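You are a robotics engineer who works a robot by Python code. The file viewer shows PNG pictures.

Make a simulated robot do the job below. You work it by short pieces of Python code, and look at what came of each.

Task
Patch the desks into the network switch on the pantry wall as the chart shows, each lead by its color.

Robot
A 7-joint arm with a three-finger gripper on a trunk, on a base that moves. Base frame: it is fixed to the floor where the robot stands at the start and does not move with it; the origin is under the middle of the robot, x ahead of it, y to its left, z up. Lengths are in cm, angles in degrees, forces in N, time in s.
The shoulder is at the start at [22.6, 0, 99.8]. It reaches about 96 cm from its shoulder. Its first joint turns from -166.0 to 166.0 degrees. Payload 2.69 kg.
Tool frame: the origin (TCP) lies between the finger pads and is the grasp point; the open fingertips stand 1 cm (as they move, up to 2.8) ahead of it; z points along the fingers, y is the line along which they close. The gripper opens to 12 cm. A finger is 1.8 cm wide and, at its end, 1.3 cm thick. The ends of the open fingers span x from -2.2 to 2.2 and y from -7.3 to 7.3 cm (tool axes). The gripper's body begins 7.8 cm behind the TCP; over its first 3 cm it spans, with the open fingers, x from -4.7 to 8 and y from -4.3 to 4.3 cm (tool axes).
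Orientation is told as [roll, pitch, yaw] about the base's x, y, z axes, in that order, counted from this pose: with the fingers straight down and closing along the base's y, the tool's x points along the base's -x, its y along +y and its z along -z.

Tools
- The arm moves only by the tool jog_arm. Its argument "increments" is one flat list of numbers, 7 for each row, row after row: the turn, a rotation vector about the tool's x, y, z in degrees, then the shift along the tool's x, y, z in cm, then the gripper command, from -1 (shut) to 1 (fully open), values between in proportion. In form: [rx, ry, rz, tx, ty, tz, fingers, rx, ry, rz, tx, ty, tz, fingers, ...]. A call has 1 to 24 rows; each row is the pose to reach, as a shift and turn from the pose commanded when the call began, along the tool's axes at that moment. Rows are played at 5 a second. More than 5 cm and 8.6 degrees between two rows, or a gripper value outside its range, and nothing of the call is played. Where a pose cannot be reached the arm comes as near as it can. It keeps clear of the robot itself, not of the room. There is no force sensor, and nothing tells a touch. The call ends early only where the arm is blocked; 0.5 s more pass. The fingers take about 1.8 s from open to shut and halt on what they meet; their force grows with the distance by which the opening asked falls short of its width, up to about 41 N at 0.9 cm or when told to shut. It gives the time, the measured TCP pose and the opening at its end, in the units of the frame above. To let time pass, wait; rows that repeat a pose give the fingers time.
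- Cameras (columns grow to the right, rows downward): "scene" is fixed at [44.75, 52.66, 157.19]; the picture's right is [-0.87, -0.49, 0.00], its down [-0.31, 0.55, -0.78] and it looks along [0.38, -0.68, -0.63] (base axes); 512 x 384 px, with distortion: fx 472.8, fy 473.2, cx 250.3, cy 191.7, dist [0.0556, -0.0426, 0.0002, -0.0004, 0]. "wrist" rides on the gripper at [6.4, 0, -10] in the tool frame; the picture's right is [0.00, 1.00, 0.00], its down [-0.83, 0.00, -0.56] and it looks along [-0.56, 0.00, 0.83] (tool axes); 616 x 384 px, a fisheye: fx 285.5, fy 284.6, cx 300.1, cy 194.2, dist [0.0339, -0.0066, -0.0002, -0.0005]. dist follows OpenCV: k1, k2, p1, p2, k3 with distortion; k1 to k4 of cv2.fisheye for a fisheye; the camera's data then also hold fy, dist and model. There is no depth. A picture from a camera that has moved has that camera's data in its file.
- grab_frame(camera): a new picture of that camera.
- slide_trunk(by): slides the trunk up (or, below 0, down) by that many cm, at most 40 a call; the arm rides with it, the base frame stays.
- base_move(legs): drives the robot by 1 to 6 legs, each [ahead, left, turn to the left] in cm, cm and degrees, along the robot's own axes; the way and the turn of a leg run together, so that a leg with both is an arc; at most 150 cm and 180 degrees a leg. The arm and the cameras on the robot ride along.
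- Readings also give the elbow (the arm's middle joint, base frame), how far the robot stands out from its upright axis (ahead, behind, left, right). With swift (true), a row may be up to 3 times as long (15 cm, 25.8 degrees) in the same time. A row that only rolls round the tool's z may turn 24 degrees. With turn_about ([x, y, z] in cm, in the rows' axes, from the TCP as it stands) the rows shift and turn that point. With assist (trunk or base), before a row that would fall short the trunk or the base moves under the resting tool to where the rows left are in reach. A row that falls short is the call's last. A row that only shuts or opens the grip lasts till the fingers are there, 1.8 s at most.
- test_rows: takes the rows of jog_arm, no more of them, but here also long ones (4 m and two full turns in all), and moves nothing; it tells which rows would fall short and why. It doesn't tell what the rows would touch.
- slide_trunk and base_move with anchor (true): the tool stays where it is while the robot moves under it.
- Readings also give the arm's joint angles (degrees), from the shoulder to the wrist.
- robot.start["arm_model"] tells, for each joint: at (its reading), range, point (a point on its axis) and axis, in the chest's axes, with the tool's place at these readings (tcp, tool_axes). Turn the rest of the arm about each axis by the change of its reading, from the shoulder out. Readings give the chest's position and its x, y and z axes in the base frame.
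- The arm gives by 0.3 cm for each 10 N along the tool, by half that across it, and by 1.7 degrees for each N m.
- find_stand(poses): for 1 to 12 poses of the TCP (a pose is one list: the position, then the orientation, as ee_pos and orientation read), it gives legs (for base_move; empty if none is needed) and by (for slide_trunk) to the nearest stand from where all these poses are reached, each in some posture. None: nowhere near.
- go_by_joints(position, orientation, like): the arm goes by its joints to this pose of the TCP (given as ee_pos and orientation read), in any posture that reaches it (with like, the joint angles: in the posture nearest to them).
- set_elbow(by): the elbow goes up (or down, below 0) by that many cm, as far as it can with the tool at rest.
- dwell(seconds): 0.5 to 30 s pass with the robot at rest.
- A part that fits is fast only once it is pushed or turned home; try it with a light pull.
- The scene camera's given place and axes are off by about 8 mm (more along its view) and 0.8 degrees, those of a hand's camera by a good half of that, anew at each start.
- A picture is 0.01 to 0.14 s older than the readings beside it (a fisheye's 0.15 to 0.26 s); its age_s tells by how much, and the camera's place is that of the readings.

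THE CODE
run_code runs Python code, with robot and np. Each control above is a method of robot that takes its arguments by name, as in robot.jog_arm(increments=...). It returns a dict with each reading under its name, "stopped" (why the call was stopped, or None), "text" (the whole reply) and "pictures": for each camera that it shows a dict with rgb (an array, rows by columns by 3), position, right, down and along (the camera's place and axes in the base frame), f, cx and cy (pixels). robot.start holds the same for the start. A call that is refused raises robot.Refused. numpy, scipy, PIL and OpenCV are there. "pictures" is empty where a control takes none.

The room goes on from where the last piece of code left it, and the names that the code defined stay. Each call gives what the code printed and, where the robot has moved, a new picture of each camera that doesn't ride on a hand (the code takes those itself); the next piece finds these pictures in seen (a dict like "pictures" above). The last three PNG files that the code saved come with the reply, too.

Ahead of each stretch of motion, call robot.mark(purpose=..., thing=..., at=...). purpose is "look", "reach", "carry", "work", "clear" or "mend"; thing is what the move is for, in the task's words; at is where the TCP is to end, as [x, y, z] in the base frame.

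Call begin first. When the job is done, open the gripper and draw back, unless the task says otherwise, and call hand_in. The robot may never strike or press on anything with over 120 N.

Request:
begin()

```text
The code runs in /workdir/runs/start0.
time: 0.0
ee_pos: [56.5, -10.3, 99.92]
orientation: [0.0, -0.1, 0.0]
gripper_width: 11.98
joint angles: [-48.6, 108.7, 61.1, 119.0, 58.8, 104.1, 100.8]
elbow: [47.13, 23.29, 113.08]
trunk travel left (down, up): [-57.5, 3.8]
robot x, y, heading: [0.19, -0.27, -0.1]
stands out: [61.2, 30.6, 30.6, 30.6]
chest position: [12.66, -0.01, 99.71]
chest axes: [[1.0, 0.0, 0.0], [0.0, 1.0, 0.0], [0.0, 0.0, 1.0]]
at 0 s; pictures: scene
```

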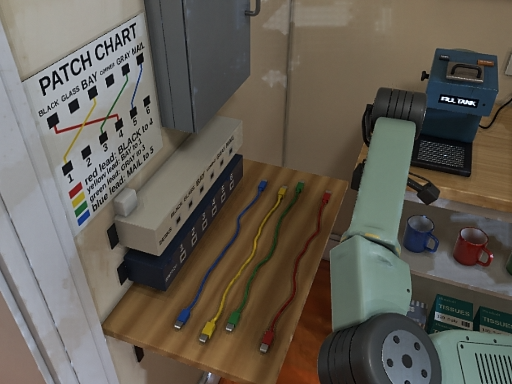

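```python
from PIL import Image
import cv2, json
print(robot.start.keys())
print({k:v for k,v in robot.start.items() if k not in('pictures','text')})
s=robot.grab_frame(camera='scene'); w=robot.grab_frame(camera='wrist')
for r in (s,w):
    for n,p in r['pictures'].items():
        print(n,{k:v for k,v in p.items() if k!='rgb'})
S0=s['pictures']['scene']; W0=w['pictures']['wrist']
Image.fromarray(S0['rgb']).resize((1536,1152),Image.LANCZOS).save('s0.png')
Image.fromarray(W0['rgb']).resize((1232,768),Image.LANCZOS).save('w0.png')
```

```text
dict_keys(['stopped', 'text', 'time', 'ee_pos', 'orientation', 'gripper_width', 'joint angles', 'elbow', 'trunk travel left (down, up)', 'robot x, y, heading', 'stands out', 'chest position', 'chest axes', 'pictures', 'arm_model'])
{'stopped': None, 'time': 0.0, 'ee_pos': [56.5, -10.3, 99.92], 'orientation': [0.0, -0.1, 0.0], 'gripper_width': 11.98, 'joint angles': [-48.6, 108.7, 61.1, 119.0, 58.8, 104.1, 100.8], 'elbow': [47.13, 23.29, 113.08], 'trunk travel left (down, up)': [-57.5, 3.8], 'robot x, y, heading': [0.19, -0.27, -0.1], 'stands out': [61.2, 30.6, 30.6, 30.6], 'chest position': [12.66, -0.01, 99.71], 'chest axes': [[1.0, 0.0, 0.0], [0.0, 1.0, 0.0], [0.0, 0.0, 1.0]], 'arm_model': {'at': [-48.6, 108.74, 61.12, 119.03, 58.77, 104.09, 100.75], 'range': [[-164.0, 164.0], [-66.0, 124.0], [-147.0, 147.0], [2.0, 147.0], [-164.0, 164.0], [-115.0, 115.0], [-172.0, 172.0]], 'point': [[10.0, 0.0, 10.0], [10.0, 0.0, 0.0], [16.76, 7.67, 3.47], [34.5, 23.12, 13.18], [39.46, 13.14, 17.77], [43.89, -10.18, 23.74], [43.89, -10.18, 16.74]], 'axis': [[0.0, 0.0, -1.0], [0.7501, -0.6613, 0.0], [0.6262, 0.7104, 0.3213], [0.5484, -0.1084, -0.8292], [0.1807, -0.9528, 0.244], [0.9825, 0.1864, 0.0002], [0.0003, -0.0006, -1.0]], 'slides': [False, False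, False, False, False, False, False], 'tcp': [43.89, -10.19, 0.2], 'tool_axes': [[-1.0, 0.0002, -0.0003], [0.0002, 1.0, -0.0006], [0.0003, -0.0006, -1.0]]}}
scene {'position': array([ 44.75,  52.66, 157.19]), 'right': array([-0.8703, -0.4924,  0.    ]), 'down': array([-0.3101,  0.5481, -0.7768]), 'along': array([ 0.3825, -0.6761, -0.6298]), 'f': 472.8, 'cx': 250.3, 'cy': 191.7, 'fy': 473.2, 'dist': array([ 0.0556, -0.0426,  0.0002, -0.0004,  0.    ]), 'model': 'radial', 'age_s': 0.103}
wrist {'position': array([ 50.08, -10.27, 110.04]), 'right': array([-4.4e-03,  1.0e+00,  4.0e-04]), 'down': array([0.8305, 0.0034, 0.5572]), 'along': array([ 0.5572,  0.0028, -0.8304]), 'f': 285.5, 'cx': 300.1, 'cy': 194.2, 'fy': 284.6, 'dist': array([ 0.0339, -0.0066, -0.0002, -0.0005]), 'model': 'fisheye', 'age_s': 0.204}
at 0 s; pictures: s0.png, w0.png
```

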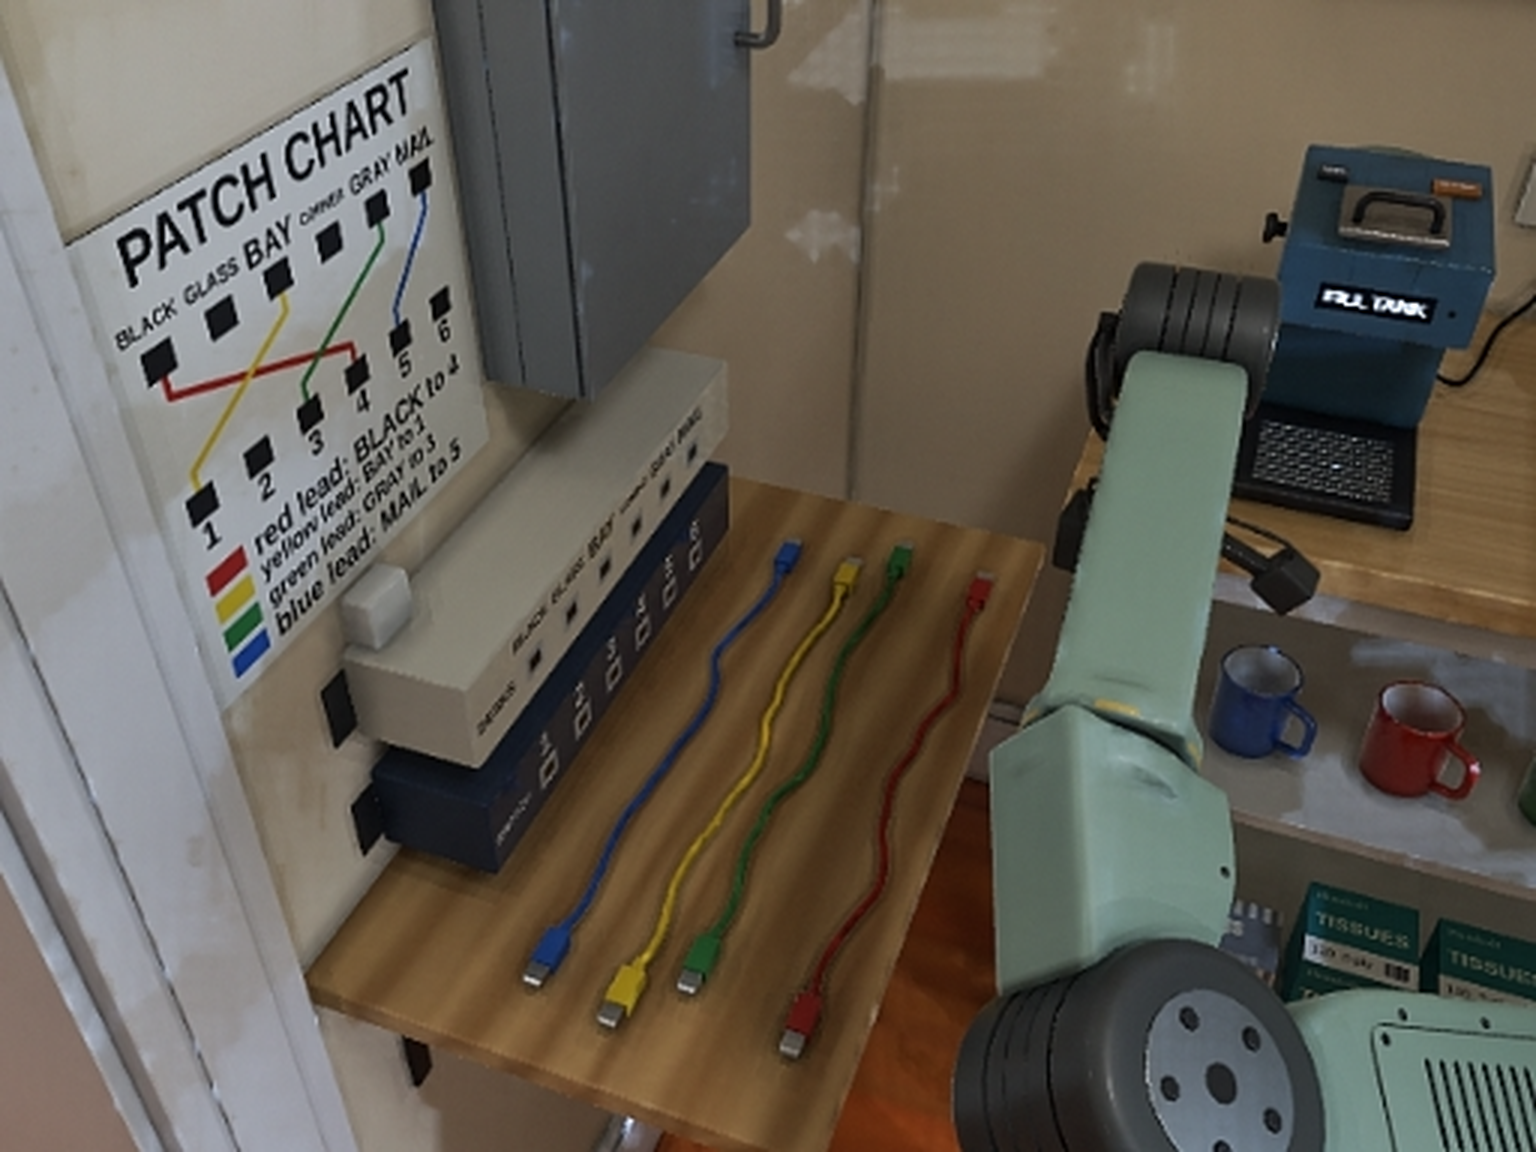

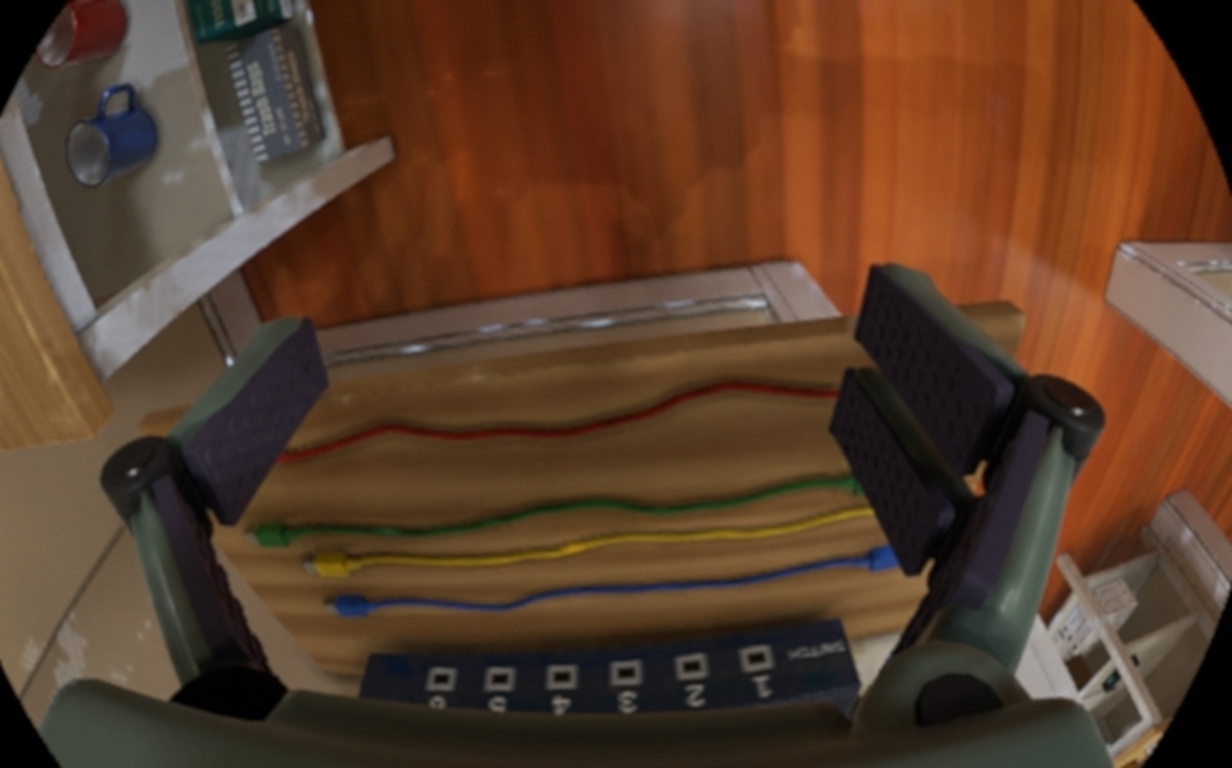

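```python
from scipy.spatial.transform import Rotation as Rot
from scipy.optimize import least_squares
def ray(p,uv):
    uv=np.array(uv,float).reshape(-1,1,2)
    K=np.array([[p['f'],0,p['cx']],[0,p['fy'],p['cy']],[0,0,1]])
    if p['model']=='fisheye':
        d=np.array(p['dist']); x=(uv[:,0,0]-p['cx'])/p['f']; y=(uv[:,0,1]-p['cy'])/p['fy']
        td=np.hypot(x,y); t=td.copy()
        for _ in range(20): t=td/(1+d[0]*t**2+d[1]*t**4+d[2]*t**6+d[3]*t**8)
        s=np.sin(t)/np.maximum(td,1e-9); v=np.c_[x*s,y*s,np.cos(t)]
    else:
        n=cv2.undistortPoints(uv,K,np.array(p['dist']))[:,0]
        v=np.c_[n,np.ones(len(n))]
    R=np.array([p['right'],p['down'],p['along']]).T
    v=v@R.T; v/=np.linalg.norm(v,axis=1)[:,None]
    return v[0] if len(v)==1 else v
def proj(p,X):
    X=np.array(X,float).reshape(-1,3)
    R=np.array([p['right'],p['down'],p['along']])
    c=(X-p['position'])@R.T; d=p['dist']
    if p['model']=='fisheye':
        r=np.hypot(c[:,0],c[:,1]); t=np.arctan2(r,c[:,2])
        td=t*(1+d[0]*t**2+d[1]*t**4+d[2]*t**6+d[3]*t**8); s=td/np.maximum(r,1e-9)
        o=np.c_[c[:,0]*s*p['f']+p['cx'],c[:,1]*s*p['fy']+p['cy']]
    else:
        x=c[:,0]/c[:,2];y=c[:,1]/c[:,2];r2=x*x+y*y
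        k=1+d[0]*r2+d[1]*r2**2+d[4]*r2**3
        xd=x*k+2*d[2]*x*y+d[3]*(r2+2*x*x); yd=y*k+d[2]*(r2+2*y*y)+2*d[3]*x*y
        o=np.c_[xd*p['f']+p['cx'],yd*p['fy']+p['cy']]
    return o[0] if len(o)==1 else o
def tri(obs):
    A=np.zeros((3,3));b=np.zeros(3)
    for p,uv in obs:
        d=ray(p,uv);M=np.eye(3)-np.outer(d,d);A+=M;b+=M@p['position']
    X=np.linalg.solve(A,b)
    return X,[np.round(proj(p,X)-np.array(uv),1) for p,uv in obs]
def onz(p,uv,z):
    d=ray(p,uv);return p['position']+d*(z-p['position'][2])/d[2]
def crop(p,box,k,name,grid=True):
    img=p['rgb'] if isinstance(p,dict) else p
    x0,y0,x1,y1=box
    im=cv2.resize(img[y0:y1,x0:x1],None,fx=k,fy=k,interpolation=cv2.INTER_CUBIC)
    im=np.ascontiguousarray(im)
    if grid:
        st=10 if k>=5 else 20
        for x in range((x0+st-1)//st*st,x1,st):
            X=int((x-x0+.5)*k);cv2.line(im,(X,0),(X,8),(255,255,0),1);cv2.putText(im,str(x),(X-12,20),0,.38,(255,255,0),1)
        for y in range((y0+st-1)//st*st,y1,st):
            Y=int((y-y0+.5)*k);cv2.line(im,(0,Y),(8,Y),(255,255,0),1);cv2.putText(im,str(y),(10,Y+4),0,.38,(255,255,0),1)
    if name: Image.fromarray(im).save(name)
    return im
crop(S0,(100,110,260,300),7,'a.png');crop(S0,(160,270,300,370),9,'b.png');crop(W0,(110,230,460,370),4,'c.png')
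```

```text
at 0 s; pictures: a.png, b.png, c.png
```

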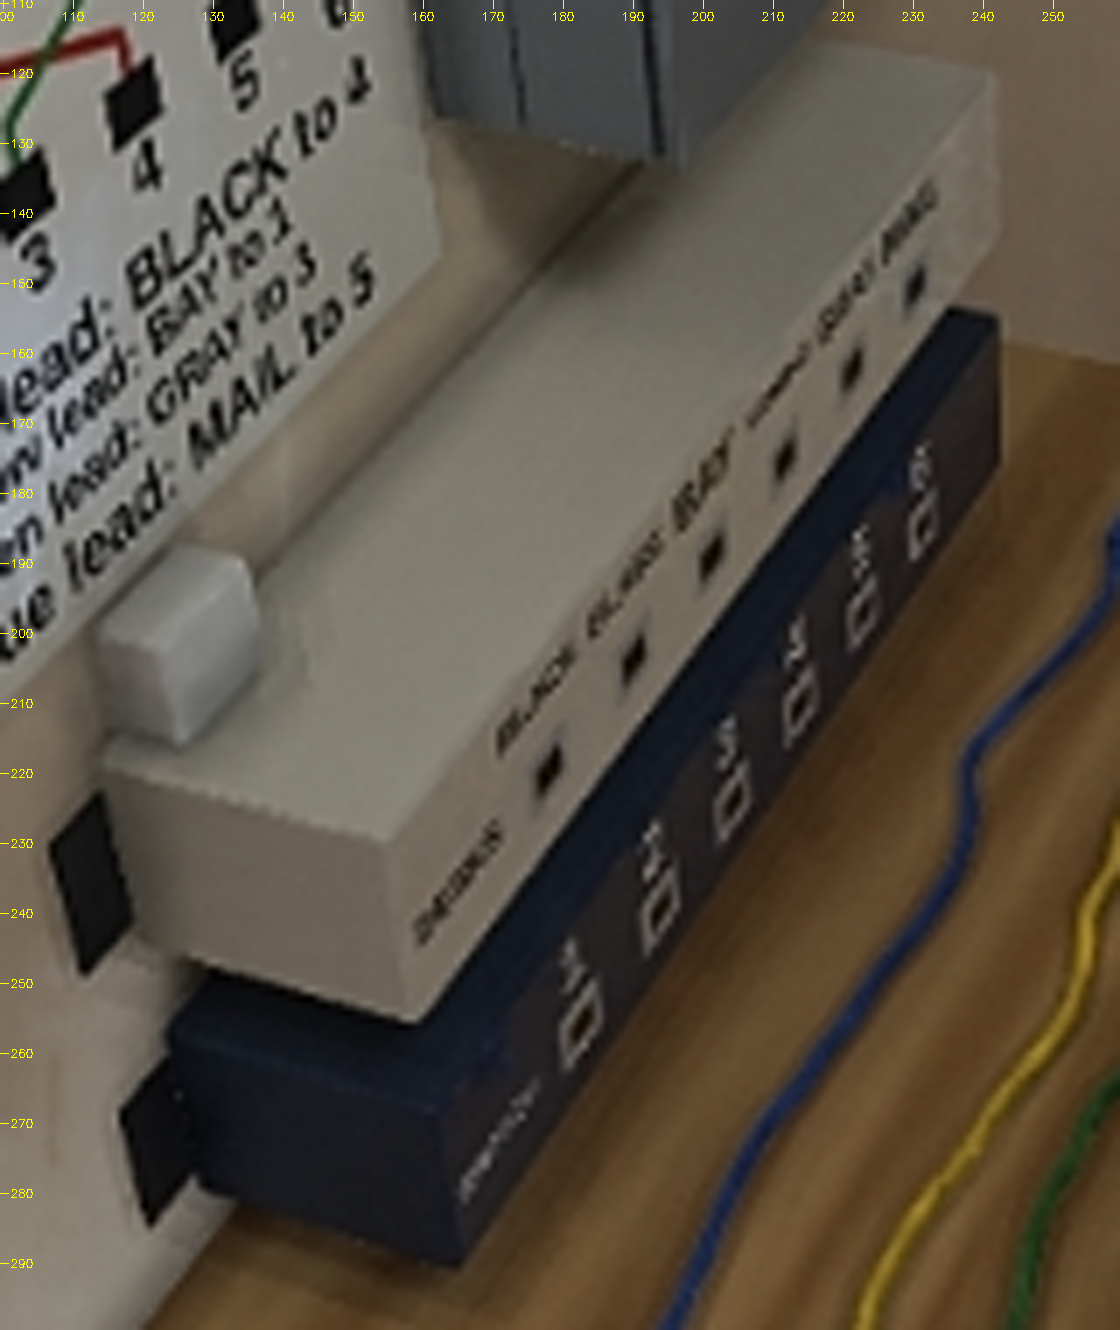

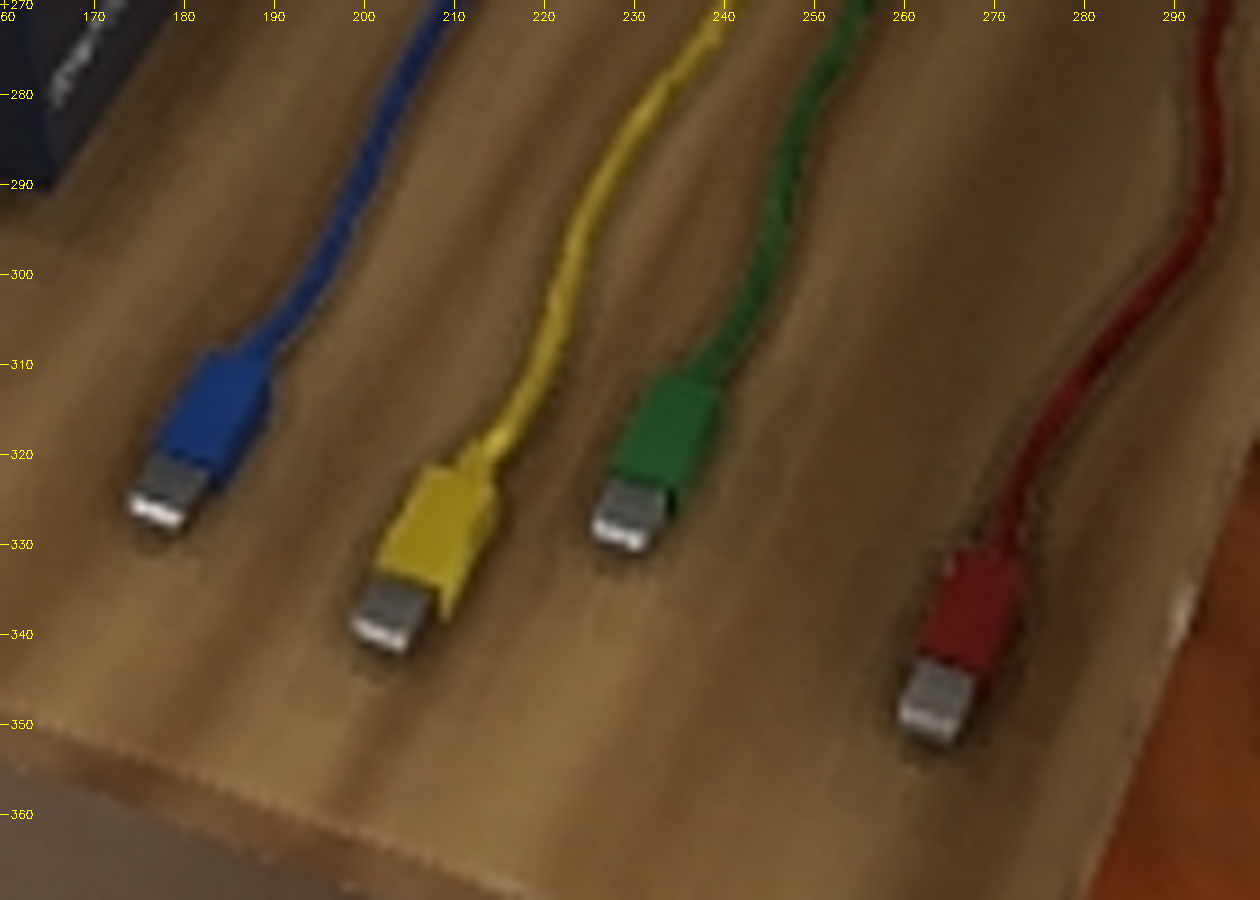

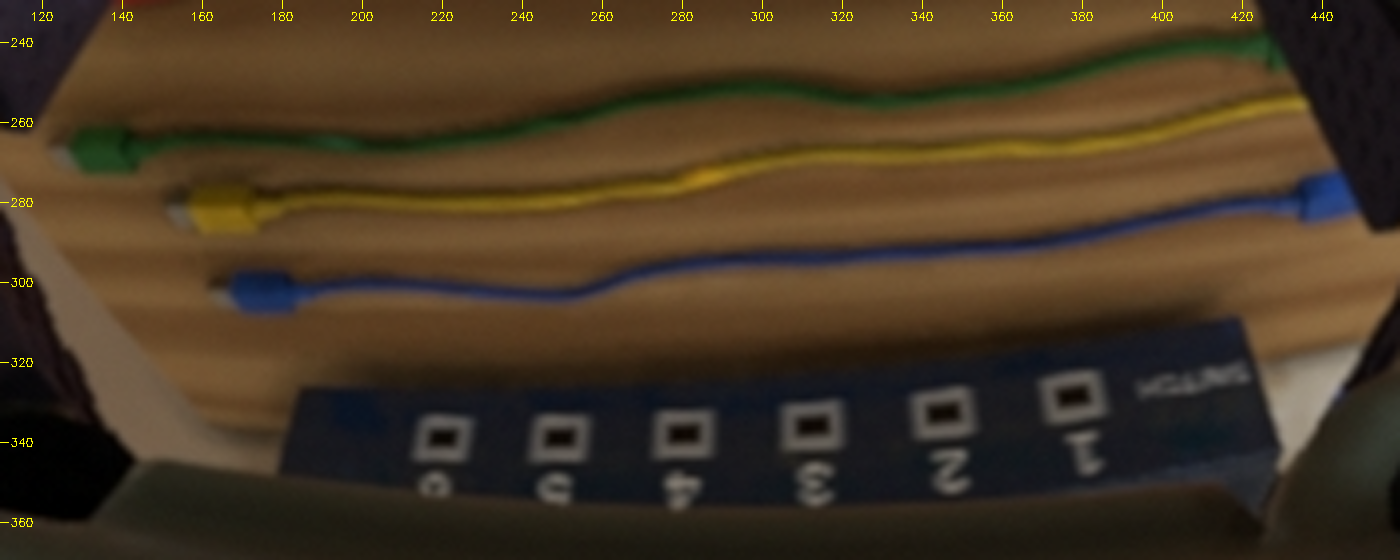

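```python
sw_s=[(182.6,255.8),(193.6,239.7),(204.0,224.3),(213.7,210.4),(222.6,197.6),(231.3,185.4)]
sw_w=[(377.6,328.4),(345,332.5),(312.6,335.6),(280.6,337.8),(249.3,338.8),(220.2,339)]
for a,b in zip(sw_s,sw_w): print(tri([(S0,a),(W0,b)]))
for n,a,b in [('blue',(262.5,185.5),(175,302.3)),('yellow',(282.5,191.5),(165.5,281.5)),('green',(299.6,187),(135,267))]:
    print(n,tri([(S0,a),(W0,b)]))
print('shelf corner',tri([(S0,(348,181.5)),(W0,(71,207))]))
print('sw corner',tri([(S0,(165,290.5)),(W0,(419.5,309))]),tri([(S0,(242.5,175.5)),(W0,(184.5,326.5))]))
crop(S0,(240,160,360,230),10,'a.png');crop(W0,(40,130,330,300),4,'b.png');crop(W0,(330,110,616,330),4,'c.png')
```

```text
(array([89.03822887,  2.07818003, 88.08498109]), [array([-0.6, -2.9]), array([ 1.7, -3.3])])
(array([89.81148468, -2.87903238, 88.00452762]), [array([-0.4, -3.1]), array([ 2.1, -3.5])])
(array([90.48954336, -7.81757108, 88.04752564]), [array([-0.3, -3. ]), array([ 2.2, -3.4])])
(array([ 91.13159779, -12.71250389,  88.08809847]), [array([-0.1, -3.1]), array([ 2.6, -3.6])])
(array([ 91.82908978, -17.64426811,  88.05669456]), [array([ 0.1, -3.4]), array([ 3.1, -3.8])])
(array([ 92.32275483, -22.43696559,  88.20132637]), [array([ 0.4, -3.5]), array([ 3.4, -3.7])])
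blue (array([ 87.89379425, -29.98420448,  84.64390869]), [array([ 0.4, -3.1]), array([ 3.3, -3.2])])
yellow (array([ 82.30555268, -29.82647215,  84.87028785]), [array([ 0.2, -2.6]), array([ 2.9, -2.9])])
green (array([ 79.53138845, -33.94684213,  84.75013134]), [array([ 0.5, -3.3]), array([ 4.1, -3.5])])
shelf corner (array([ 70.1499706 , -43.13619724,  83.31709449]), [array([ 0.4, -1.5]), array([ 2.3, -1.4])])
sw corner (array([88.13508176,  9.43388038, 85.73426819]), [array([-0.8, -2.7]), array([ 1.4, -3. ])]) (array([ 93.37646487, -29.56996378,  86.00359976]), [array([ 0.5, -3.1]), array([ 3.2, -3. ])])
at 0 s; pictures: a.png, b.png, c.png
```

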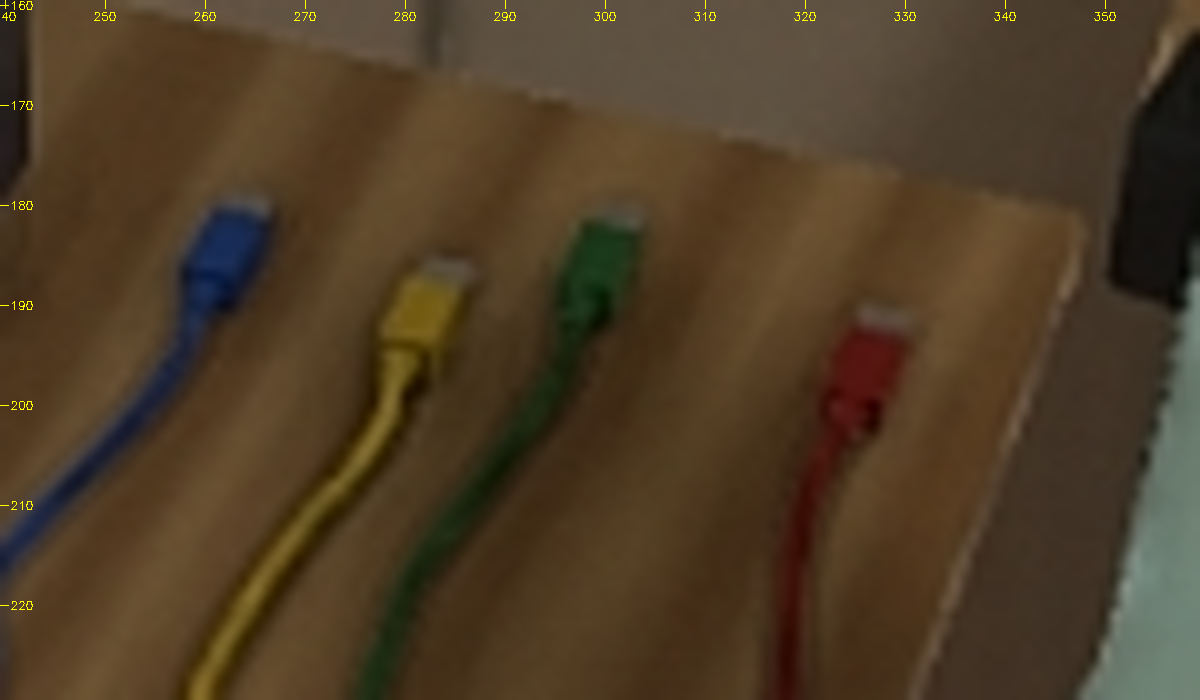

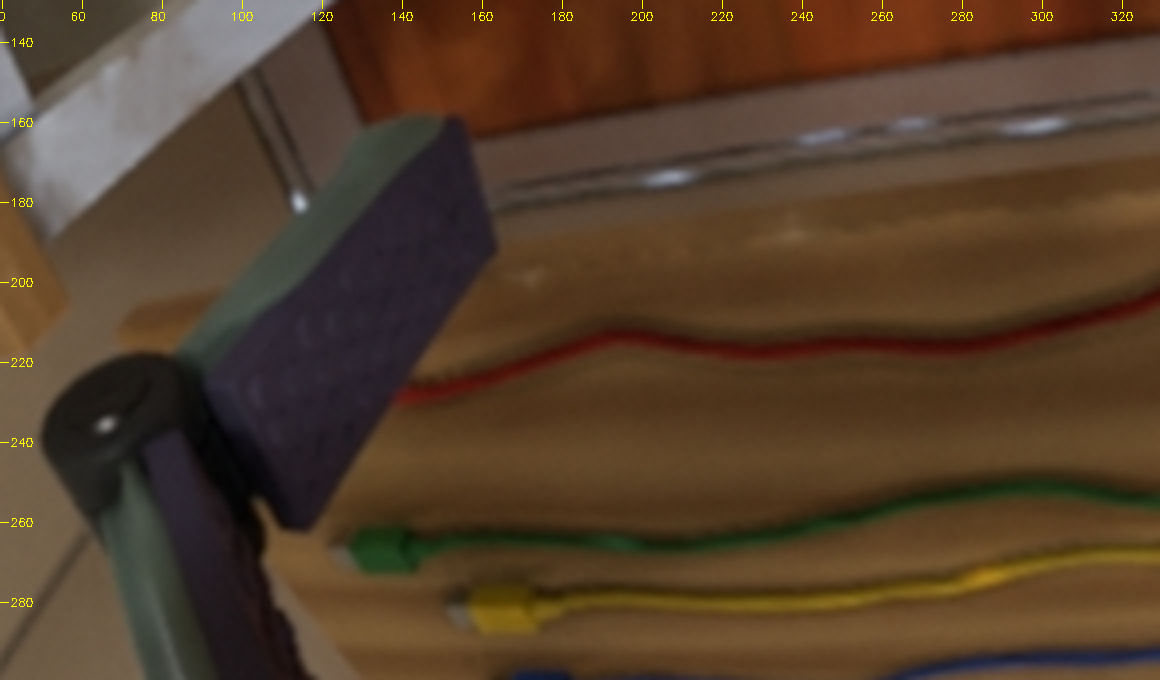

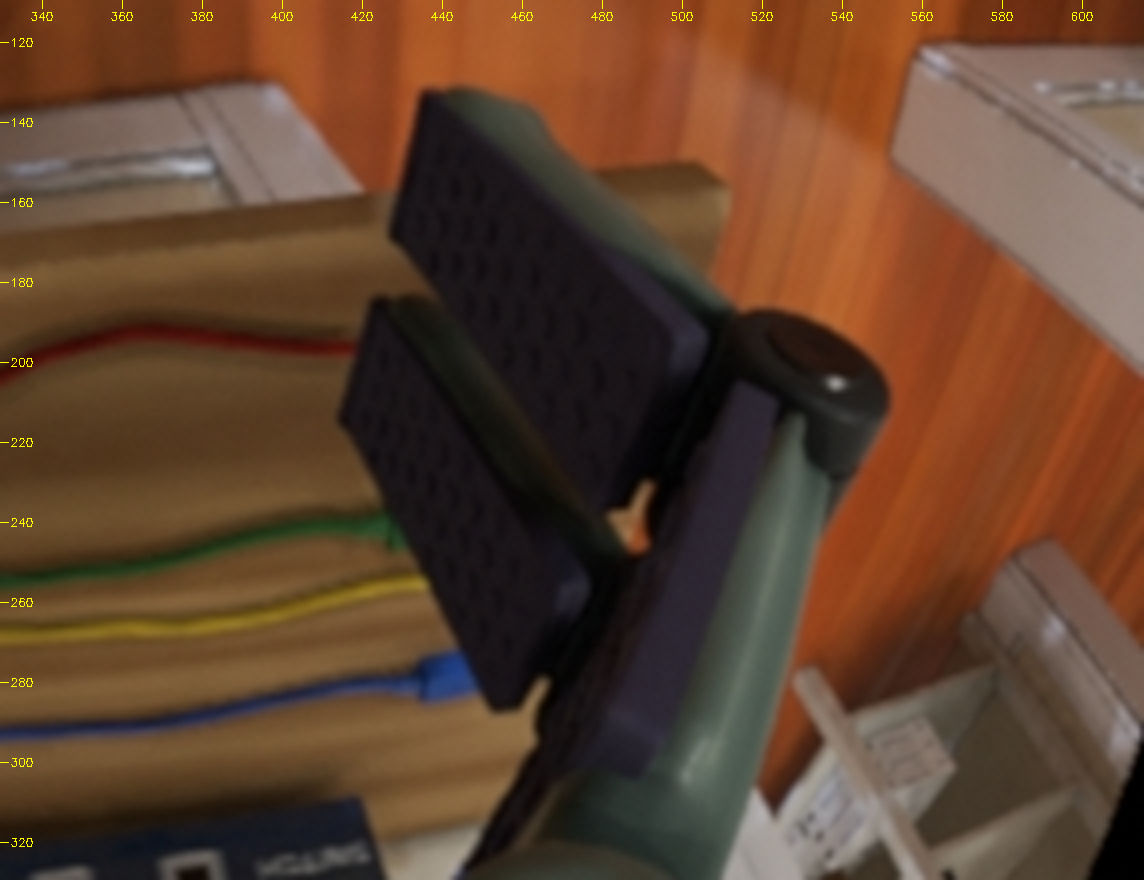

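```python
np.set_printoptions(precision=2,suppress=True,linewidth=160)
R0=np.diag([-1.,1,-1])
def Rof(o): return Rot.from_euler('xyz',o,degrees=True).as_matrix()@R0
def oof(R): return Rot.from_matrix(R@R0.T).as_euler('xyz',degrees=True)
Rt=Rof(w['orientation']);Pt=np.array(w['ee_pos'])
print(Rt.T@(W0['position']-Pt), Rt.T@W0['along'],Rt.T@W0['right'])
def tooly(uv,y):
    d=Rt.T@ray(W0,uv);c=Rt.T@(W0['position']-Pt);return c+d*(y-c[1])/d[1]
for uv in [(154,158),(164,191),(116,262),(93,224)]: print('thumb',tooly(uv,-6))
for uv in [(435,132),(427,168),(497,192),(478,240),(423,184),(414,213),(453,286),(470,252)]: print('f',tooly(uv,6))
zs=83.9
for n,pts in {'blue':[(178.3,320.3),(182.8,308.5),(189.5,310.5),(183.5,322),(174.5,325),(179.8,326.8)],'yellow':[(201.5,332.5),(207.2,321.3),(214.5,323),(209,335),(199,338),(204.5,340)],'red':[(261.3,342),(265.3,330.5),(272.8,332),(269,344.3)]}.items():
    print(n,[onz(S0,u,85.2) for u in pts])
# face plane
sw=np.array([tri([(S0,a),(W0,b)])[0] for a,b in zip(sw_s,sw_w)])
u=sw[0]-sw[-1];u[2]=0;u/=np.linalg.norm(u);n=np.array([u[1],-u[0],0]);print(u,n,np.degrees(np.arctan2(n[1],n[0])))
def onpl(p,uv,P,n):
    d=ray(p,uv);return p['position']+d*((P-p['position'])@n)/(d@n)
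pn_s=[(177.9,219.7),(190.1,203.6),(201.3,188.8),(211.8,175.1),(221.4,162.4),(230.6,150.7)]
for a in sw_s+pn_s+[(154.8,229.5),(159.3,255.7),(161.6,267.8),(165,290.5),(242,120.5),(242.3,143),(242.4,155),(242.5,175.5)]: print(a,onpl(S0,a,sw[2],n))
```

```text
Traceback (most recent call last):
  File "code4", line 6, in <module>
    Rt=Rof(w['orientation']);Pt=np.array(w['ee_pos'])
           ~^^^^^^^^^^^^^^^
KeyError: 'orientation'
at 0 s; pictures: none, as the robot has not moved
```

```python
print(w.keys(), w['text'])
Rt=Rof(robot.start['orientation']);Pt=np.array(robot.start['ee_pos'])
print(Rt.T@(W0['position']-Pt), Rt.T@W0['along'],Rt.T@W0['right'])
def tooly(uv,y):
    d=Rt.T@ray(W0,uv);c=Rt.T@(W0['position']-Pt);return c+d*(y-c[1])/d[1]
for uv in [(154,158),(164,191),(116,262),(93,224)]: print('thumb',tooly(uv,-6))
for uv in [(435,132),(427,168),(497,192),(478,240),(423,184),(414,213),(453,286),(470,252)]: print('f',tooly(uv,6))
for n,pts in {'blue':[(178.3,320.3),(182.8,308.5),(189.5,310.5),(183.5,322),(174.5,325),(179.8,326.8)],'yellow':[(201.5,332.5),(207.2,321.3),(214.5,323),(209,335),(199,338),(204.5,340)],'red':[(261.3,342),(265.3,330.5),(272.8,332),(269,344.3)]}.items():
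    print(n,np.array([onz(S0,u,85.2) for u in pts]))
sw=np.array([tri([(S0,a),(W0,b)])[0] for a,b in zip(sw_s,sw_w)])
u=sw[0]-sw[-1];u[2]=0;u/=np.linalg.norm(u);n=np.array([u[1],-u[0],0]);print(u,n,np.degrees(np.arctan2(n[1],n[0])))
def onpl(p,uv,P,n):
    d=ray(p,uv);return p['position']+d*((P-p['position'])@n)/(d@n)
pn_s=[(177.9,219.7),(190.1,203.6),(201.3,188.8),(211.8,175.1),(221.4,162.4),(230.6,150.7)]
for a in sw_s+pn_s+[(154.8,229.5),(159.3,255.7),(161.6,267.8),(165,290.5),(242,120.5),(242.3,143),(242.4,155),(242.5,175.5)]: print(a,onpl(S0,a,sw[2],n))
```

```text
dict_keys(['stopped', 'text', 'taken', 'pictures']) taken
[  6.4    0.03 -10.13] [-0.56  0.    0.83] [ 0.  1. -0.]
thumb [ 1.61 -6.   -0.29]
thumb [-0.08 -6.   -0.21]
thumb [ 0.05 -6.   -4.7 ]
thumb [ 1.79 -6.   -4.84]
f [2.3  6.   0.99]
f [0.49 6.   0.96]
f [ 2.4   6.   -3.98]
f [ 0.53  6.   -4.07]
f [-0.39  6.    0.96]
f [-2.24  6.    1.06]
f [-1.96  6.   -4.02]
f [-0.13  6.   -3.97]
blue [[81.65 13.8  85.2 ]
 [82.47 11.31 85.2 ]
 [81.13 11.07 85.2 ]
 [80.62 13.64 85.2 ]
 [81.65 14.93 85.2 ]
 [80.6  14.78 85.2 ]]
yellow [[76.57 13.86 85.2 ]
 [76.99 11.43 85.2 ]
 [75.65 11.09 85.2 ]
 [75.14 13.64 85.2 ]
 [76.33 14.99 85.2 ]
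 [75.27 14.85 85.2 ]]
red [[66.49 10.35 85.2 ]
 [66.97  7.98 85.2 ]
 [65.68  7.6  85.2 ]
 [65.13 10.09 85.2 ]]
[-0.13  0.99  0.  ] [0.99 0.13 0.  ] 7.631013952055261
(182.6, 255.8) [89.2   1.83 86.94]
(193.6, 239.7) [89.84 -2.96 87.03]
(204.0, 224.3) [90.49 -7.83 87.16]
(213.7, 210.4) [ 91.14 -12.68  87.17]
(222.6, 197.6) [ 91.78 -17.45  87.19]
(231.3, 185.4) [ 92.45 -22.41  87.11]
(177.9, 219.7) [89.19  1.85 96.79]
(190.1, 203.6) [89.85 -3.06 96.86]
(201.3, 188.8) [90.51 -7.94 96.92]
(211.8, 175.1) [ 91.16 -12.86  96.94]
(221.4, 162.4) [ 91.81 -17.69  97.  ]
(230.6, 150.7) [ 92.48 -22.64  96.94]
(154.8, 229.5) [ 88.21   9.19 100.8 ]
(159.3, 255.7) [88.21  9.19 94.31]
(161.6, 267.8) [88.22  9.13 91.02]
(165, 290.5) [88.2   9.27 84.71]
(242, 120.5) [ 93.38 -29.41 101.04]
(242.3, 143) [ 93.38 -29.41  94.87]
(242.4, 155) [ 93.38 -29.38  91.41]
(242.5, 175.5) [ 93.36 -29.27  85.22]
at 0 s; pictures: none, as the robot has not moved
```

```python
O=sw[0].copy()
def wf(X): X=np.array(X)-O; return np.array([X@u,-X@n,X[...,2]+O[2]]).T
b=onz(S0,(114.5,218),100.8);print('panel back',wf(b))
print('wall/shelf',wf(onz(S0,(103,325),83.2)),'shelf front corner',wf(onz(S0,(348,181.5),83.2)),wf(onz(S0,(280,370),83.2)))
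cb=onpl(S0,(163,127),b,n);print('cab back bottom',wf(cb))
for uv in [(196,134),(250,77)]: print('cab',wf(onz(S0,uv,cb[2])))
print('cab via side plane',wf(onpl(S0,(196,134),cb,u)))
cf=onpl(S0,(196,134),cb,u)
print('handle',wf(onpl(S0,(246,13),cf,n)))
for nme,a in [('bL',(183,316)),('yL',(208,328)),('gL',(233.5,317.5)),('rL',(267.3,337)),('bR',(262.5,185)),('yR',(282.2,191)),('gR',(299.8,185.5)),('rR',(326.3,196.3))]:
    print(nme,wf(onz(S0,a,84.3)),onz(S0,a,84.3))
crop(S0,(130,0,290,150),7,'a.png');crop(S0,(330,70,460,240),6,'b.png')
```

```text
panel back [  7.22  -8.22 100.8 ]
wall/shelf [17.33 -7.42 83.2 ] shelf front corner [-41.77  24.75  83.2 ] [13.77 25.63 83.2 ]
cab back bottom [-11.51  -8.22 108.86]
cab [-11.65  -1.13 108.86]
cab [-38.21  -0.71 108.86]
cab via side plane [-11.51  -1.05 108.96]
handle [-36.86  -1.05 123.64]
bL [10.91  5.72 84.3 ] [81.92 12.13 84.3 ]
yL [11.53 11.13 84.3 ] [76.48 12.03 84.3 ]
gL [ 7.77 14.49 84.3 ] [73.64  7.86 84.3 ]
rL [ 9.3  21.68 84.3 ] [66.32  8.42 84.3 ]
bR [-31.01   5.53  84.3 ] [ 87.68 -29.39  84.3 ]
yR [-30.59  10.85  84.3 ] [ 82.35 -29.68  84.3 ]
gR [-34.27  14.21  84.3 ] [ 79.51 -33.78  84.3 ]
rR [-32.62  21.39  84.3 ] [ 72.17 -33.1   84.3 ]
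at 0 s; pictures: a.png, b.png
```

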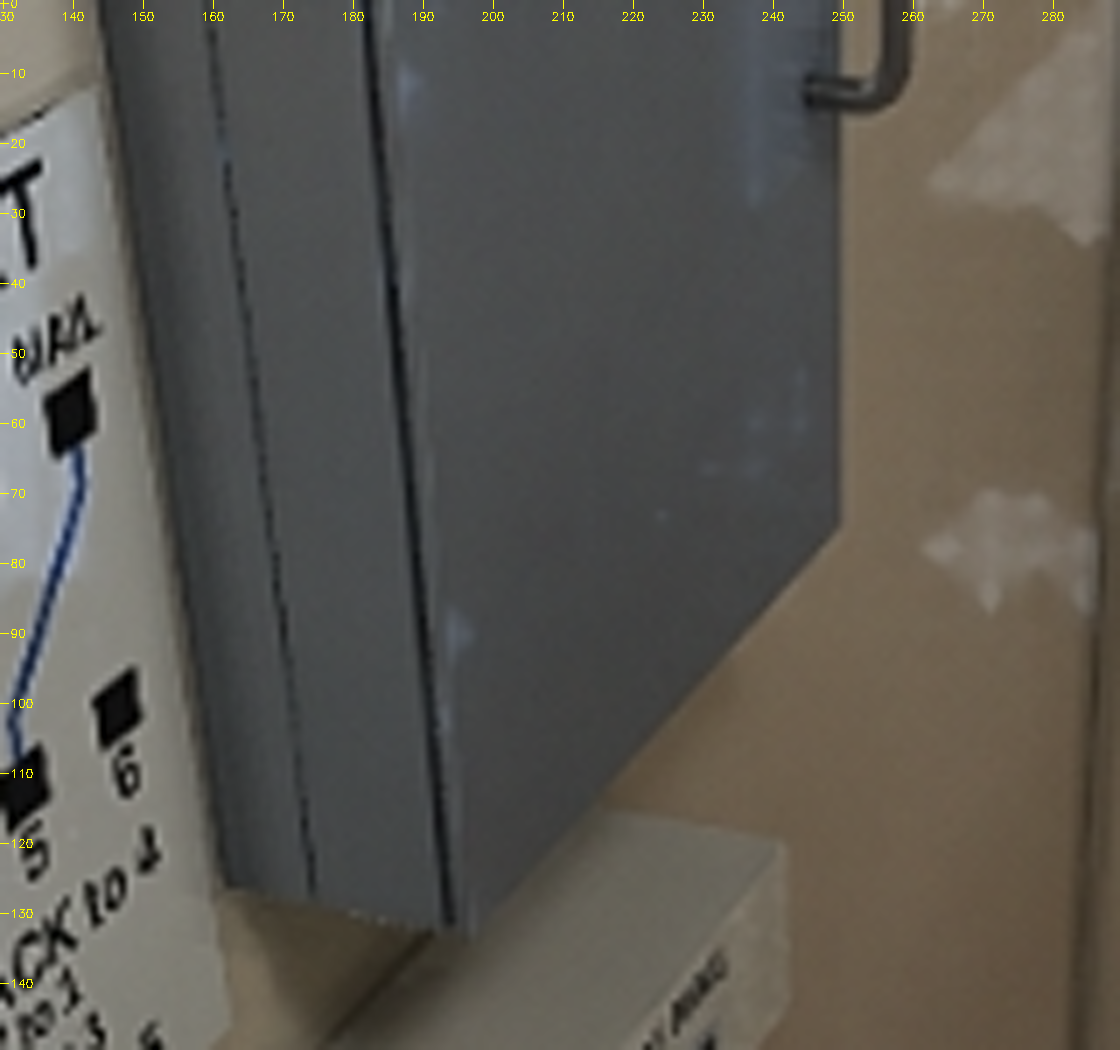

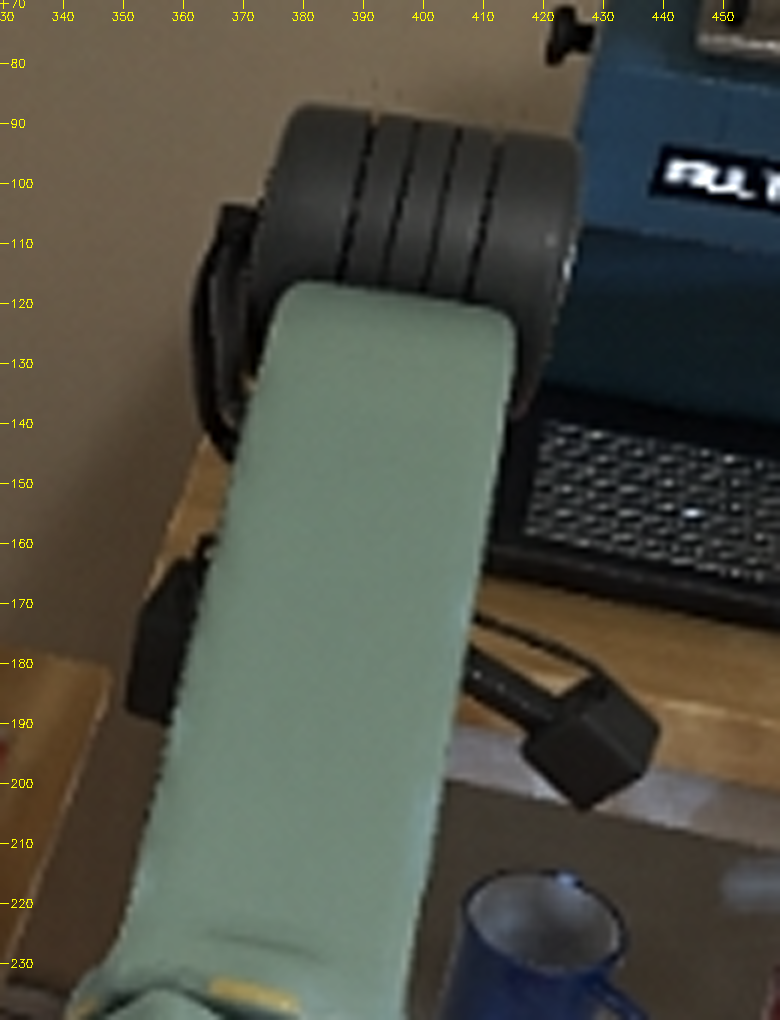

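```python
from scipy.spatial.transform import Slerp
from scipy.interpolate import PchipInterpolator
YW=np.degrees(np.arctan2(n[1],n[0]))
def Rg(yaw,a=15,roll=0):
    # yaw: heading of plug nose; a: lean back; roll about nose axis
    return (Rot.from_euler('z',yaw,degrees=True)*Rot.from_euler('x',roll,degrees=True)*Rot.from_euler('y',-a,degrees=True)).as_matrix()@R0
def W(uu,d,z): 
    X=O+uu*u-d*n; X[2]=z; return X
cmd={'p':Pt.copy(),'R':Rof([0,0,0]),'g':1.0}
last=robot.start
def gval(wd): return float(np.clip(wd/6-1,-1,1))
def plan(wps,v=3.5,wv=7.5,ease=True,start=None):
    st=start or cmd
    P=[st['p']]+[np.array(x[0],float) for x in wps];Rs=[st['R']]+[x[1] for x in wps];G=[st['g']]+[x[2] for x in wps]
    T=[0]
    for i in range(1,len(P)):
        ang=np.degrees(Rot.from_matrix(Rs[i-1].T@Rs[i]).magnitude())
        vv=wps[i-1][3] if len(wps[i-1])>3 else v
        T.append(T[-1]+max(np.linalg.norm(P[i]-P[i-1])/vv,ang/wv,0.3))
    T=np.array(T);sl=Slerp(T,Rot.from_matrix(Rs));pi=PchipInterpolator(T,np.array(P)) 
    N=int(np.ceil(T[-1]))+(2 if ease else 0)
    while True:
        wts=np.ones(N)
        if ease and N>=4: wts[0]=.5;wts[-1]=.35;wts[-2]=.7
        ts=np.minimum(np.cumsum(wts)/wts.sum()*T[-1],T[-1])
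        out=[(pi(t),sl(t).as_matrix(),float(np.interp(t,T,G))) for t in ts]
        ps=[(P[0],Rs[0])]+[o[:2] for o in out]
        if all(np.linalg.norm(b[0]-a[0])<4.9 and np.degrees(Rot.from_matrix(a[1].T@b[1]).magnitude())<8.5 for a,b in zip(ps,ps[1:])): return out
        N+=1
def rows(poses):
    r=[]
    for p,R,g in poses:
        r+=list(Rot.from_matrix(cmd['R'].T@R).as_rotvec(degrees=True))+list(cmd['R'].T@(p-cmd['p']))+[g]
    return [float(x) for x in r]
def play(poses,**k):
    global last
    for i in range(0,len(poses),24):
        ch=poses[i:i+24]
        r=robot.jog_arm(increments=rows(ch),**k);last=r
        cmd.update(p=np.array(ch[-1][0]),R=ch[-1][1],g=ch[-1][2])
        e=np.array(r['ee_pos'])-cmd['p'];er=Rot.from_matrix(Rof(r['orientation'])@cmd['R'].T).as_rotvec(degrees=True)
        print('t',r['time'],'pos',r['ee_pos'],'err',e,er,'w',r['gripper_width'],'J',r['joint angles'],'stop',r['stopped'])
        if r['stopped']: print(r['text']);raise RuntimeError('stopped')
    return r
def go(wps,**k): return play(plan(wps,**k))
views={}
def snap(name,k=2):
    p=robot.grab_frame(camera='wrist')['pictures']['wrist'];p['tp']=np.array(last['ee_pos']);p['tR']=Rof(last['orientation']);p['gw']=last['gripper_width']
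    views[name]=p
    if k: Image.fromarray(p['rgb']).resize((616*k,384*k),Image.BICUBIC).save(name+'.png')
    return p
W0['tp']=Pt;W0['tR']=Rt;W0['gw']=12;views['w0']=W0
print(Rg(0),oof(Rg(YW-90)))
seq=[(W(-17,18,99),Rg(-30,12),1),(W(-29,7,92),Rg(YW-90),0),(W(-30,5.6,87),Rg(YW-90),0),(W(-22,8,92),Rg(YW-30),0),(W(-20,3,90),Rg(YW),0),(W(0,8,96),Rg(YW+60),0),(W(10,5.6,87),Rg(YW+90),0),(W(-10,10,100),Rg(YW+20),0),(W(-25,3,100),Rg(YW),0)]
for k in (3,5,7,9): print(robot.test_rows(increments=rows(seq[:k]))['text'])
```

```text
[[-0.97  0.    0.26]
 [ 0.    1.    0.  ]
 [-0.26  0.   -0.97]] [  0.   -15.   -82.37]
would fall short: row 2, 3 (row 2: joint 7 at its end (1 is at the shoulder); short by 9.8 cm and 30.0 degrees; another posture of the arm reaches the last pose; with assist the robot looks for a place from which the rows are in reach)
would fall short: row 2, 3, 4 (row 2: joint 7 at its end (1 is at the shoulder); short by 9.8 cm and 30.0 degrees; another posture of the arm reaches the last pose; with assist the robot looks for a place from which the rows are in reach)
would fall short: row 2, 3, 4 (row 2: joint 7 at its end (1 is at the shoulder); short by 9.8 cm and 30.0 degrees; another posture of the arm reaches the last pose; with assist the robot looks for a place from which the rows are in reach)
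would fall short: row 2, 3, 4 (row 2: joint 7 at its end (1 is at the shoulder); short by 9.8 cm and 30.0 degrees; another posture of the arm reaches the last pose; with assist the robot looks for a place from which the rows are in reach)
at 0 s; pictures: scene
```

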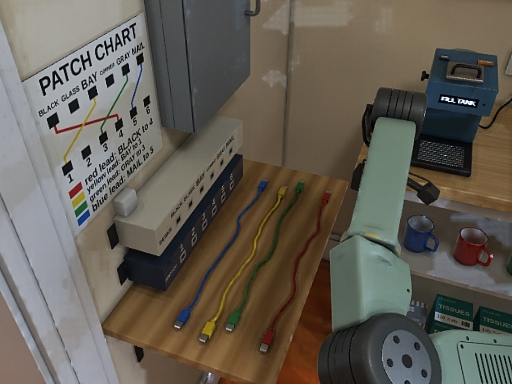

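```python
am=robot.start['arm_model'];q0=np.array(am['at']);AX=np.array(am['axis']);AX/=np.linalg.norm(AX,axis=1)[:,None];PT=np.array(am['point']);RNG=np.array(am['range'])
CH=np.array(robot.start['chest position'])
def fk(q,ch=None):
    ch=CH if ch is None else ch
    R=np.eye(3);t=np.zeros(3);pts=[];axs=[]
    for i in range(7):
        pts.append(R@PT[i]+t+ch);axs.append(R@AX[i])
        Ri=Rot.from_rotvec(AX[i]*np.radians(q[i]-q0[i])).as_matrix()
        t=R@(PT[i]-Ri@PT[i])+t;R=R@Ri
    return R@np.array(am['tcp'])+t+ch,R@np.array(am['tool_axes']).T,np.array(pts),np.array(axs)
def ik(p,R,qs,fix=None,wq=1e-3):
    def f(q):
        P,Rr,_,_=fk(q)
        r=np.r_[P-p,Rot.from_matrix(Rr@R.T).as_rotvec(degrees=True)*.5,(q-qs)*wq]
        if fix is not None: r=np.r_[r,(q[2]-fix)*.1]
        return r
    s=least_squares(f,np.clip(qs,RNG[:,0]+1e-3,RNG[:,1]-1e-3),bounds=(RNG[:,0],RNG[:,1]));return s.x,np.linalg.norm(s.fun[:6])
print(fk(q0)[:3])
for j3,qs in [(60,[-30,90,60,80,-120,-90,0]),(35,[-30,90,35,80,-140,-90,0]),(-35,[30,90,-35,80,140,-90,0]),(-60,[30,90,-60,80,120,-90,0])]:
    print('J3',j3)
    for p,R,g in seq:
        q,e=ik(p,R,np.array(qs,float),j3);pts=fk(q)[2];print(q.round(0),round(e,2),'elbow',pts[3].round(0),'wrist',wf(pts[5]).round(1))
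```

```text
(array([ 56.55, -10.2 ,  99.91]), array([[-1.,  0.,  0.],
       [ 0.,  1., -0.],
       [-0., -0., -1.]]), array([[ 22.66,  -0.01, 109.71],
       [ 22.66,  -0.01,  99.71],
       [ 29.42,   7.66, 103.18],
       [ 47.16,  23.11, 112.89],
       [ 52.12,  13.13, 117.48],
       [ 56.55, -10.19, 123.45],
       [ 56.55, -10.19, 116.45]]))
J3 60
[ -27.   94.   60.   95.  -89. -110.  -38.] 0.0 elbow [ 56.  14. 104.] wrist [-14.   21.9 122. ]
[  -4.   90.   60.   52.  -80. -101.   35.] 0.0 elbow [ 59.  -1. 102.] wrist [-22.9   7.  114.7]
[ -2.  86.  60.  49. -76. -98.  38.] 0.0 elbow [59. -2. 99.] wrist [-23.9   5.6 109.7]
[ -16.   85.   60.   77.  -69. -105.  -32.] 0.0 elbow [58.  7. 99.] wrist [-19.   13.3 114.7]
[ -11.   85.   60.   66.  -59. -106.  -52.] 0.0 elbow [59.  4. 99.] wrist [-20.    9.1 112.7]
[ -36.   99.   71.   81.  -81. -115. -109.] 0.26 elbow [ 53.  18. 106.] wrist [ -5.1  11.2 118.7]
[ -41.   89.   73.   75.  -72. -115. -126.] 0.32 elbow [ 52.  21. 100.] wrist [  4.1   5.7 109.7]
[ -28.   98.   64.   83.  -79. -115.  -79.] 0.08 elbow [ 56.  14. 106.] wrist [-12.   15.7 122.7]
[   1.   99.   60.   45.  -62. -108.  -47.] 0.0 elbow [ 58.  -4. 107.] wrist [-25.    9.1 122.7]
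J3 35
[ -25.   89.   55.   96.  -84. -115.  -37.] 0.37 elbow [ 57.  12. 101.] wrist [-13.7  21.9 122. ]
[   4.   81.   35.   52.  -54. -112.   40.] 0.0 elbow [58. -5. 97.] wrist [-22.9   7.  114.7]
[   5.   78.   35.   49.  -51. -107.   43.] 0.0 elbow [58. -5. 95.] wrist [-23.9   5.6 109.7]
[  -8.   76.   44.   77.  -52. -115.  -25.] 0.3 elbow [58.  3. 93.] wrist [-18.8  13.1 114.7]
[  -3.   76.   39.   65.  -37. -115.  -43.] 0.24 elbow [58. -0. 94.] wrist [-20.    8.9 112.7]
[ -36.   98.   70.   82.  -80. -115. -109.] 0.81 elbow [ 53.  18. 106.] wrist [ -4.7  11.4 118.7]
[-48. 124. 111. 116. -82. -71. 172.] 20.28 elbow [ 46.  20. 119.] wrist [ -2.7  22.8 101.7]
[ -28.   97.   62.   84.  -78. -115.  -79.] 0.61 elbow [ 56.  14. 106.] wrist [-11.6  15.8 122.7]
[   8.   92.   36.   45.  -35. -115.  -40.] 0.11 elbow [ 58.  -7. 104.] wrist [-25.    9.  122.7]
J3 -35
[  62.   92.  -58.   96.   84. -115.   61.] 0.44 elbow [ 42. -30. 103.] wrist [-14.2  22.2 122. ]
[  37.   86.  -46.   49.   39. -115.   76.] 0.89 elbow [ 53. -20. 100.] wrist [-23.5   6.5 114.7]
[  33.   78.  -35.   49.   23. -114.   71.] 0.0 elbow [ 54. -18.  95.] wrist [-23.9   5.6 109.7]
[  46.   77.  -46.   77.   52. -115.   33.] 0.36 elbow [ 49. -24.  94.] wrist [-19.2  13.3 114.6]
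[  36.   74.  -35.   66.   45. -113.   -2.] 0.0 elbow [ 53. -19.  93.] wrist [-20.    9.1 112.7]
[  36.   82.  -49.   81.   81. -115.  -27.] 0.31 elbow [ 53. -19.  97.] wrist [ -5.4  11.2 118.7]
[  22.   73.  -47.   75.   72. -115.  -54.] 0.33 elbow [ 56. -11.  91.] wrist [  3.8   5.6 109.6]
[  46.   86.  -49.   84.   78. -115.    4.] 0.3 elbow [ 50. -24. 100.] wrist [-12.2  15.9 122.7]
[  35.   91.  -35.   45.   49. -112.  -11.] 0.0 elbow [ 53. -19. 103.] wrist [-25.    9.1 122.7]
J3 -60
[  62.   94.  -60.   95.   86. -114.   61.] 0.0 elbow [ 42. -30. 104.] wrist [-14.   21.9 122. ]
[  42.   90.  -60.   52.   54. -112.   82.] 0.0 elbow [ 51. -22. 102.] wrist [-22.9   7.  114.7]
[  40.   86.  -60.   49.   51. -108.   81.] 0.0 elbow [ 52. -21.  99.] wrist [-23.9   5.6 109.7]
[  52.   85.  -60.   77.   67. -107.   39.] 0.0 elbow [ 47. -27.  99.] wrist [-19.   13.3 114.7]
[  46.   85.  -60.   66.   70. -100.    6.] 0.0 elbow [ 50. -24.  99.] wrist [-20.    9.1 112.7]
[  41.   90.  -60.   81.   92. -106.  -26.] 0.0 elbow [ 52. -21. 101.] wrist [ -5.3  11.  118.7]
[  27.   80.  -60.   75.   84. -107.  -52.] 0.0 elbow [ 56. -14.  95.] wrist [  3.9   5.6 109.7]
[  52.   95.  -60.   83.   90. -105.    5.] 0.0 elbow [ 47. -26. 104.] wrist [-12.1  15.7 122.7]
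[  42.   99.  -60.   45.   76. -102.   -5.] 0.0 elbow [ 51. -21. 107.] wrist [-25.    9.1 122.7]
at 0 s; pictures: none, as the robot has not moved
```

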